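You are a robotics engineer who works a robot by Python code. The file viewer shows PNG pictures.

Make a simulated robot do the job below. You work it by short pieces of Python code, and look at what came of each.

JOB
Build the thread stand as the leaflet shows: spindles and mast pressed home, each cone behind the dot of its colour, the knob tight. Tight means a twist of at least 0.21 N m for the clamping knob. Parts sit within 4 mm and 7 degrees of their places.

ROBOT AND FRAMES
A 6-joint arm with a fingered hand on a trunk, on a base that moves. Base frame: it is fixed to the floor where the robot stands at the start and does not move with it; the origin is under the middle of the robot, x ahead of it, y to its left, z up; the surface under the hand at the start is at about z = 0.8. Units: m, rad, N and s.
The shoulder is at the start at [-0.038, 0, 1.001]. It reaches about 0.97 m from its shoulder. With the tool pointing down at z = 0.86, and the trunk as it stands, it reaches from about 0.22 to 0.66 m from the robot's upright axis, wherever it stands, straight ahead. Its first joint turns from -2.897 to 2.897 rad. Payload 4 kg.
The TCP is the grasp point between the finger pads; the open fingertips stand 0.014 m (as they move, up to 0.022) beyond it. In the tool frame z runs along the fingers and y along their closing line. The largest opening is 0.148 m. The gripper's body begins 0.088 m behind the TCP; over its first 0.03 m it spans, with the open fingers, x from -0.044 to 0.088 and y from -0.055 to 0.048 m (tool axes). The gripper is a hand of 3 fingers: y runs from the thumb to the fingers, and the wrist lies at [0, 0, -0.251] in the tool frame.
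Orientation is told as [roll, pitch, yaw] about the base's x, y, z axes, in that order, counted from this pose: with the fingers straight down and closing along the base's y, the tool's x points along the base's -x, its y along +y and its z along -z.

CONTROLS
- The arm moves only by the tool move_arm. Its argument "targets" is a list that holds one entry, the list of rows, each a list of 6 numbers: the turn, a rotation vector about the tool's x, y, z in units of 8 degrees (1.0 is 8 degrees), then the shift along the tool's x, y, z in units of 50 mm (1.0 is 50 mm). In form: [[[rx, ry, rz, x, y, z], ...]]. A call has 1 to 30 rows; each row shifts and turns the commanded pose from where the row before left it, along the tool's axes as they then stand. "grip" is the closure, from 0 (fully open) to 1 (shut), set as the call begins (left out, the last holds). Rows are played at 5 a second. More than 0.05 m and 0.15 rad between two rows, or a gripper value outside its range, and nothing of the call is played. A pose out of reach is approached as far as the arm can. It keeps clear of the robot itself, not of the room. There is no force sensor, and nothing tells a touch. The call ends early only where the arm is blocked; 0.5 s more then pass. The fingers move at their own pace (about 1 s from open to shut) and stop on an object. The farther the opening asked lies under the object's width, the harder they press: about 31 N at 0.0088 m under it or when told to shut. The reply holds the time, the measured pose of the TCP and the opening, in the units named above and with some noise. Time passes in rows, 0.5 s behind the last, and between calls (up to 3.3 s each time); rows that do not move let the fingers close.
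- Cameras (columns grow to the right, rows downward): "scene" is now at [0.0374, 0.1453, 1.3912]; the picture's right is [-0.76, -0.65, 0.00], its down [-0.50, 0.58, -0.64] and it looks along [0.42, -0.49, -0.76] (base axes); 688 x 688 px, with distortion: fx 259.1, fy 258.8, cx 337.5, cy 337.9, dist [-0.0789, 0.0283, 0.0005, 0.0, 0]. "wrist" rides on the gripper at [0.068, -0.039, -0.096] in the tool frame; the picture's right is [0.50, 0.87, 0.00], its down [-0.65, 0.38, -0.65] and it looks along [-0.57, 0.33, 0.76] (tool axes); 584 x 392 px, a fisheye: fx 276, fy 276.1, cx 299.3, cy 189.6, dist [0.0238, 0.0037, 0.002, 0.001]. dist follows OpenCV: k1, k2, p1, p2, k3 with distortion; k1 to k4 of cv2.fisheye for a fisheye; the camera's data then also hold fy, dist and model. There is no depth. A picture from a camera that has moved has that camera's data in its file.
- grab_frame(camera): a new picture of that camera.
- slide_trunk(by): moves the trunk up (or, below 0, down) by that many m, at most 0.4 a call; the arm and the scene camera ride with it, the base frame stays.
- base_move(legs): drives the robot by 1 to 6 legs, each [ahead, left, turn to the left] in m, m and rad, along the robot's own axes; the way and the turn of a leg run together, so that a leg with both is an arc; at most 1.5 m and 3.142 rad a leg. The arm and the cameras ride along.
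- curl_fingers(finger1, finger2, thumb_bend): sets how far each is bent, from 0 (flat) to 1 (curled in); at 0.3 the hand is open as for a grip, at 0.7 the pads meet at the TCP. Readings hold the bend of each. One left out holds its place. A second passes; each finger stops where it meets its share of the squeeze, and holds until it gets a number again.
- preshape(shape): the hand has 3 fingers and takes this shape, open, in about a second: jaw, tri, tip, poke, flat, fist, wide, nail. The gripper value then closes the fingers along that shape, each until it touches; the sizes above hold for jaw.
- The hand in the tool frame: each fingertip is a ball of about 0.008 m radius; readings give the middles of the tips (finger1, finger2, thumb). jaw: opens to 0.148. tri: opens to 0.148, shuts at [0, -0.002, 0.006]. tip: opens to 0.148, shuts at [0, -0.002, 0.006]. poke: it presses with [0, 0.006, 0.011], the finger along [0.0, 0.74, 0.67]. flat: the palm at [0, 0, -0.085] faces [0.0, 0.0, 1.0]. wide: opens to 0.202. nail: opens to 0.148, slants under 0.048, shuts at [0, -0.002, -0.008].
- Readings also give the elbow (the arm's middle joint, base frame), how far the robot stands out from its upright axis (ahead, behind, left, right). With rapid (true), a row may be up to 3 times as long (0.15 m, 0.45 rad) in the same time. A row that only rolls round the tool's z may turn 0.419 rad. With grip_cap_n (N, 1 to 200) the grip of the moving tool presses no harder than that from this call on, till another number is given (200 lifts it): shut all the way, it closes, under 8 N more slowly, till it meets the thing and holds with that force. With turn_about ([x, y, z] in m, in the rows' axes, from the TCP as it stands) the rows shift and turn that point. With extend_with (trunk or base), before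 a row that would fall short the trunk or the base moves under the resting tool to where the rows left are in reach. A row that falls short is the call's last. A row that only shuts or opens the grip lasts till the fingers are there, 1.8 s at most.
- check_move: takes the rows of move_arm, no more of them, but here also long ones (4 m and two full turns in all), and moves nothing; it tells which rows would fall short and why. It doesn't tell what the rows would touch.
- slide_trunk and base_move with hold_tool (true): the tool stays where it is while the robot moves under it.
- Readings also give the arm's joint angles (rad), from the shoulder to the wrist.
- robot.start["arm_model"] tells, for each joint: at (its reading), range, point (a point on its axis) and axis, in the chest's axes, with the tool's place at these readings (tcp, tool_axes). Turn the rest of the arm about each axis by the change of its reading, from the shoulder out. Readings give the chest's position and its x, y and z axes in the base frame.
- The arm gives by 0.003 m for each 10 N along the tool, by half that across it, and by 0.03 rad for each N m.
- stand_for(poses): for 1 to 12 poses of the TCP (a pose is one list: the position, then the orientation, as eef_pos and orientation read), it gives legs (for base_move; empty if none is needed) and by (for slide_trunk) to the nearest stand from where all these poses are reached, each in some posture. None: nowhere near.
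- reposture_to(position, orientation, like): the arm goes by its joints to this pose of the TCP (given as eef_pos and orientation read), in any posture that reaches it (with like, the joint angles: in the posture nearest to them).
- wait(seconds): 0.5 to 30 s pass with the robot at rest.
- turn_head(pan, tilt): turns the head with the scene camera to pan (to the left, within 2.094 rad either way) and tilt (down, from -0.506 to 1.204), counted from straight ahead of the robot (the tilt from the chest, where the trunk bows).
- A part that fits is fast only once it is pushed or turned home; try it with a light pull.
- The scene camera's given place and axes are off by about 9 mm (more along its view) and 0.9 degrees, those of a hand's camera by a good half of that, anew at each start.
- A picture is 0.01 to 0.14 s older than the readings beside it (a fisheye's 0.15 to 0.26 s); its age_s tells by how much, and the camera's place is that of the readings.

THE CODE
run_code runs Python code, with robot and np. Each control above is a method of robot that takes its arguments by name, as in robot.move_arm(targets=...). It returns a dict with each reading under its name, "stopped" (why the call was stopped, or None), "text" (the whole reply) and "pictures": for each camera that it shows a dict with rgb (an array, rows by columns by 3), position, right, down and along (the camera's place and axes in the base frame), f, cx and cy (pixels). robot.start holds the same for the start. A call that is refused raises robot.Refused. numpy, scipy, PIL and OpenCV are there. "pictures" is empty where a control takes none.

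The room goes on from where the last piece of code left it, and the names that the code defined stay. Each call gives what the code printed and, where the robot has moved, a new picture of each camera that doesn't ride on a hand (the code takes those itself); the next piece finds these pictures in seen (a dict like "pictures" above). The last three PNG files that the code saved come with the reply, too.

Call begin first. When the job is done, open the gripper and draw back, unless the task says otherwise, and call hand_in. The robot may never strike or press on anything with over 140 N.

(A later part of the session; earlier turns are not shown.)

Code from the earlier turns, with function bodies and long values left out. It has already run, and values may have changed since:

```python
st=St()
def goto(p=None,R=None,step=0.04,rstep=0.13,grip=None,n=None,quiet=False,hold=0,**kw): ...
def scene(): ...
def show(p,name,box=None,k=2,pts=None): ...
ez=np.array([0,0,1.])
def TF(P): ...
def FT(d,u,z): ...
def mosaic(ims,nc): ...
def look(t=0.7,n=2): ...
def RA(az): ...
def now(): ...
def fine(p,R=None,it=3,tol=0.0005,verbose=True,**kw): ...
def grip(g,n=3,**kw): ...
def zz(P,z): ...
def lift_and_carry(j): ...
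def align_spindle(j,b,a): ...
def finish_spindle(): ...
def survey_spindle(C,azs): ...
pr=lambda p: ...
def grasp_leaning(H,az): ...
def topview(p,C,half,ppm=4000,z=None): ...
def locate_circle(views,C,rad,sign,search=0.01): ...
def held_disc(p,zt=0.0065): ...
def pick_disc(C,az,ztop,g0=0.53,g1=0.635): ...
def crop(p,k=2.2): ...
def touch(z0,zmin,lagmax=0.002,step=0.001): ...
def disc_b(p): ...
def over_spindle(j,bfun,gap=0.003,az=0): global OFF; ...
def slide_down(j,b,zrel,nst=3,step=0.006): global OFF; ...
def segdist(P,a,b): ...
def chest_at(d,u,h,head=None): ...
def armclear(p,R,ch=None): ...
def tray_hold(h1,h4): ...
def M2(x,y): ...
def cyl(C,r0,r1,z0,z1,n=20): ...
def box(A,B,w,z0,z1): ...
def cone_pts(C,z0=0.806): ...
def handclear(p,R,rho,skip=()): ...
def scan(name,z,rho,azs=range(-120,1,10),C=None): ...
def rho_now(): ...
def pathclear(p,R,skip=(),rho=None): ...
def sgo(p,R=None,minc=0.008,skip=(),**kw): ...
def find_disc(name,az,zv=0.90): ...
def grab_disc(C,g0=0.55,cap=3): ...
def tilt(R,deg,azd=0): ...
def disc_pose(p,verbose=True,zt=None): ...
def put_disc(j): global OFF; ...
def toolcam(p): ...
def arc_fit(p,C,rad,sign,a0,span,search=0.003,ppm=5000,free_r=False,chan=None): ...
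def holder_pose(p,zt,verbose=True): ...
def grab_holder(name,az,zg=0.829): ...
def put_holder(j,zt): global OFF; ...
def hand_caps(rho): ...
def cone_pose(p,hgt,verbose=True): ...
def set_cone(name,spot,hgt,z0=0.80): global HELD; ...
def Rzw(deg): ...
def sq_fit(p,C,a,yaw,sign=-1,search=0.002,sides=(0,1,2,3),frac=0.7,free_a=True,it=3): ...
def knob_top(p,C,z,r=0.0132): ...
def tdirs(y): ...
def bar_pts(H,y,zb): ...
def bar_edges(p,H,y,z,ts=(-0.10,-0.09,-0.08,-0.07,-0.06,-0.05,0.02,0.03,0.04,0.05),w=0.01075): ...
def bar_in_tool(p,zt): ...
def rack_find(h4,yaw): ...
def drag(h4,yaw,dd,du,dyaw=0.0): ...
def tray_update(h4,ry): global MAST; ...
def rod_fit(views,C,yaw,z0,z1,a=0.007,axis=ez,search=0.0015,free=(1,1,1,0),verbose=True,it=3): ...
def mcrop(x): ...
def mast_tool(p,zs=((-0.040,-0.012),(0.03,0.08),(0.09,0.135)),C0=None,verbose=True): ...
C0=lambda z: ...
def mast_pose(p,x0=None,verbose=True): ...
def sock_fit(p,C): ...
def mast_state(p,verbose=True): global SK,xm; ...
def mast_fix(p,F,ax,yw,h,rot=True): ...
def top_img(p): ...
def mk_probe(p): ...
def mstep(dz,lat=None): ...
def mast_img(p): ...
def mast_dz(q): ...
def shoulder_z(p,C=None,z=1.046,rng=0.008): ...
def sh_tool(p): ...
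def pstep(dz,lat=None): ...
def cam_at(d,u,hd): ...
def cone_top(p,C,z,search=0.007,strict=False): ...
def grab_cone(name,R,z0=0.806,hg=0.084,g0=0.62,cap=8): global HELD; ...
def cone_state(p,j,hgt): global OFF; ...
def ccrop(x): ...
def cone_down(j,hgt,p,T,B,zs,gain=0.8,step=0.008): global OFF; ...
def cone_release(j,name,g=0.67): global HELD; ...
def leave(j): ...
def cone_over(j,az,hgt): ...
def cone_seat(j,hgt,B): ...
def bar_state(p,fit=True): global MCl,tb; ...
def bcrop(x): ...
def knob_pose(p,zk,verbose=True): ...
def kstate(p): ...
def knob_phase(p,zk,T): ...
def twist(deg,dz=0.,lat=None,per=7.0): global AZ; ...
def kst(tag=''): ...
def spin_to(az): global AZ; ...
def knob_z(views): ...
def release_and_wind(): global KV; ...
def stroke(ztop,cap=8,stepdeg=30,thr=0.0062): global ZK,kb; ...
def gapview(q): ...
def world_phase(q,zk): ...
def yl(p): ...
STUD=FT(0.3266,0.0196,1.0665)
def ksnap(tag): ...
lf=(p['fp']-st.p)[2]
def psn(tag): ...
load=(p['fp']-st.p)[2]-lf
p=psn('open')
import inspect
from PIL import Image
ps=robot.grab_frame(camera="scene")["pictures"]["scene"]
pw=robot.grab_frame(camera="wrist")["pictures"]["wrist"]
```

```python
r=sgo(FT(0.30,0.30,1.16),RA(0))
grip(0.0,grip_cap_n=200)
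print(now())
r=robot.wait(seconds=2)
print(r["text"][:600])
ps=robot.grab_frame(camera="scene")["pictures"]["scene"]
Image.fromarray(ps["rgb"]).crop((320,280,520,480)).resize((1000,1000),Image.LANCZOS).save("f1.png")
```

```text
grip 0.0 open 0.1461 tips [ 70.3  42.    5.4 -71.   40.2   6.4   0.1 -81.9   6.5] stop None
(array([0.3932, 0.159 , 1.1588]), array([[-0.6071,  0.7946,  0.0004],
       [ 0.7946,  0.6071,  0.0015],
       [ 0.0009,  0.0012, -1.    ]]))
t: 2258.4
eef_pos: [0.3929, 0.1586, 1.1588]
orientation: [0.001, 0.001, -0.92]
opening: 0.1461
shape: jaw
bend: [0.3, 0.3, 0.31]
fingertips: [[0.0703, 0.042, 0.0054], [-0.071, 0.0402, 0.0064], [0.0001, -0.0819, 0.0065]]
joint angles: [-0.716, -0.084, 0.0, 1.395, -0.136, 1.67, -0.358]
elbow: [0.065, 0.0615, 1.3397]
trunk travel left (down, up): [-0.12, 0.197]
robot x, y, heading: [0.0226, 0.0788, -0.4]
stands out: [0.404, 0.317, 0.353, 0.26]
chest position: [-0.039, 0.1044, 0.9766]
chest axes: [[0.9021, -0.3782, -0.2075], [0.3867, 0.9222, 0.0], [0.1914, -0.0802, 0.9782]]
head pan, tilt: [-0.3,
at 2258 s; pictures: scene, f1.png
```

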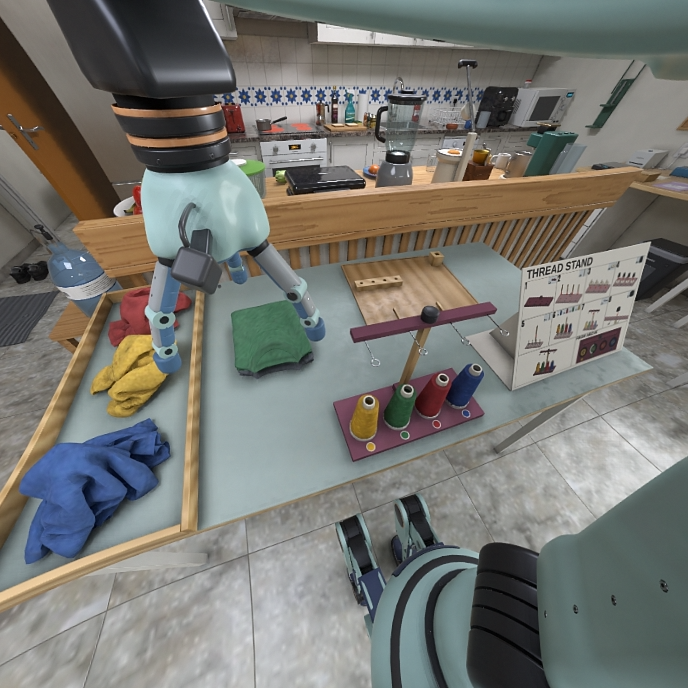

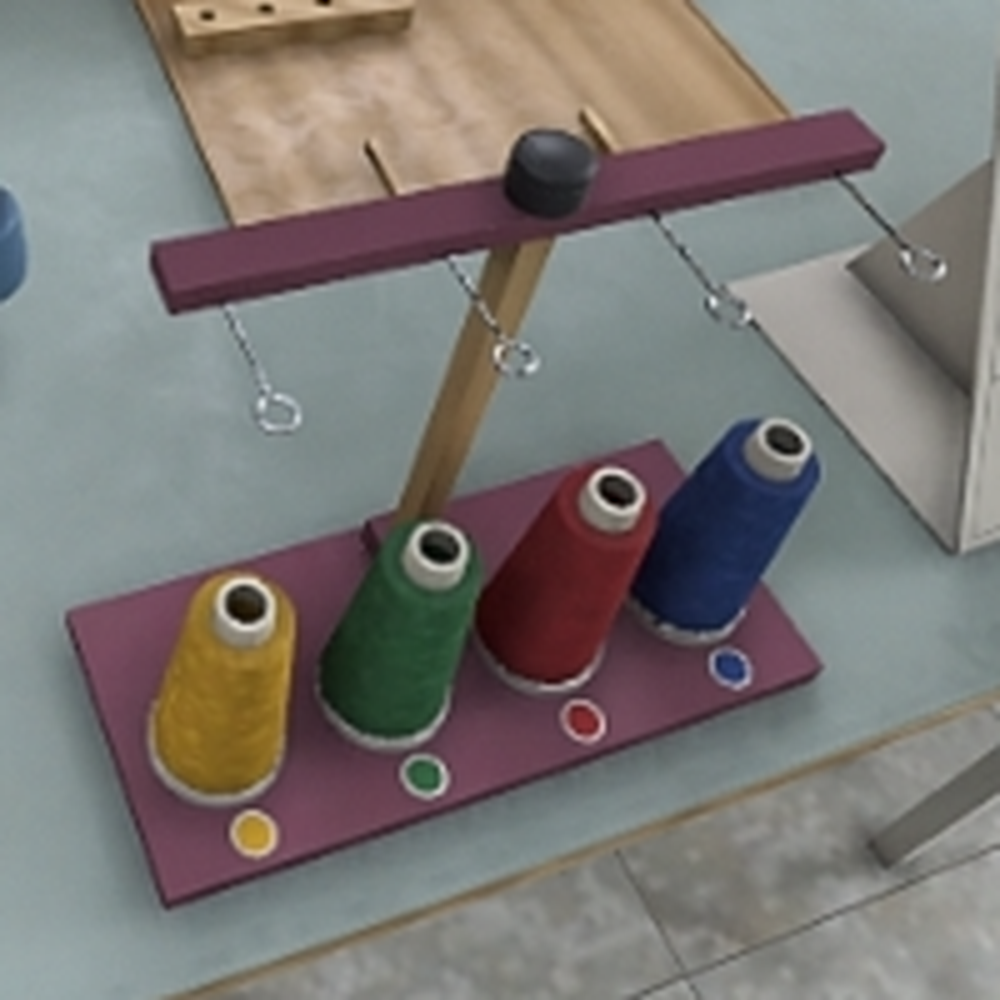

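Request:
hand_in()

```text
Handed in.
```

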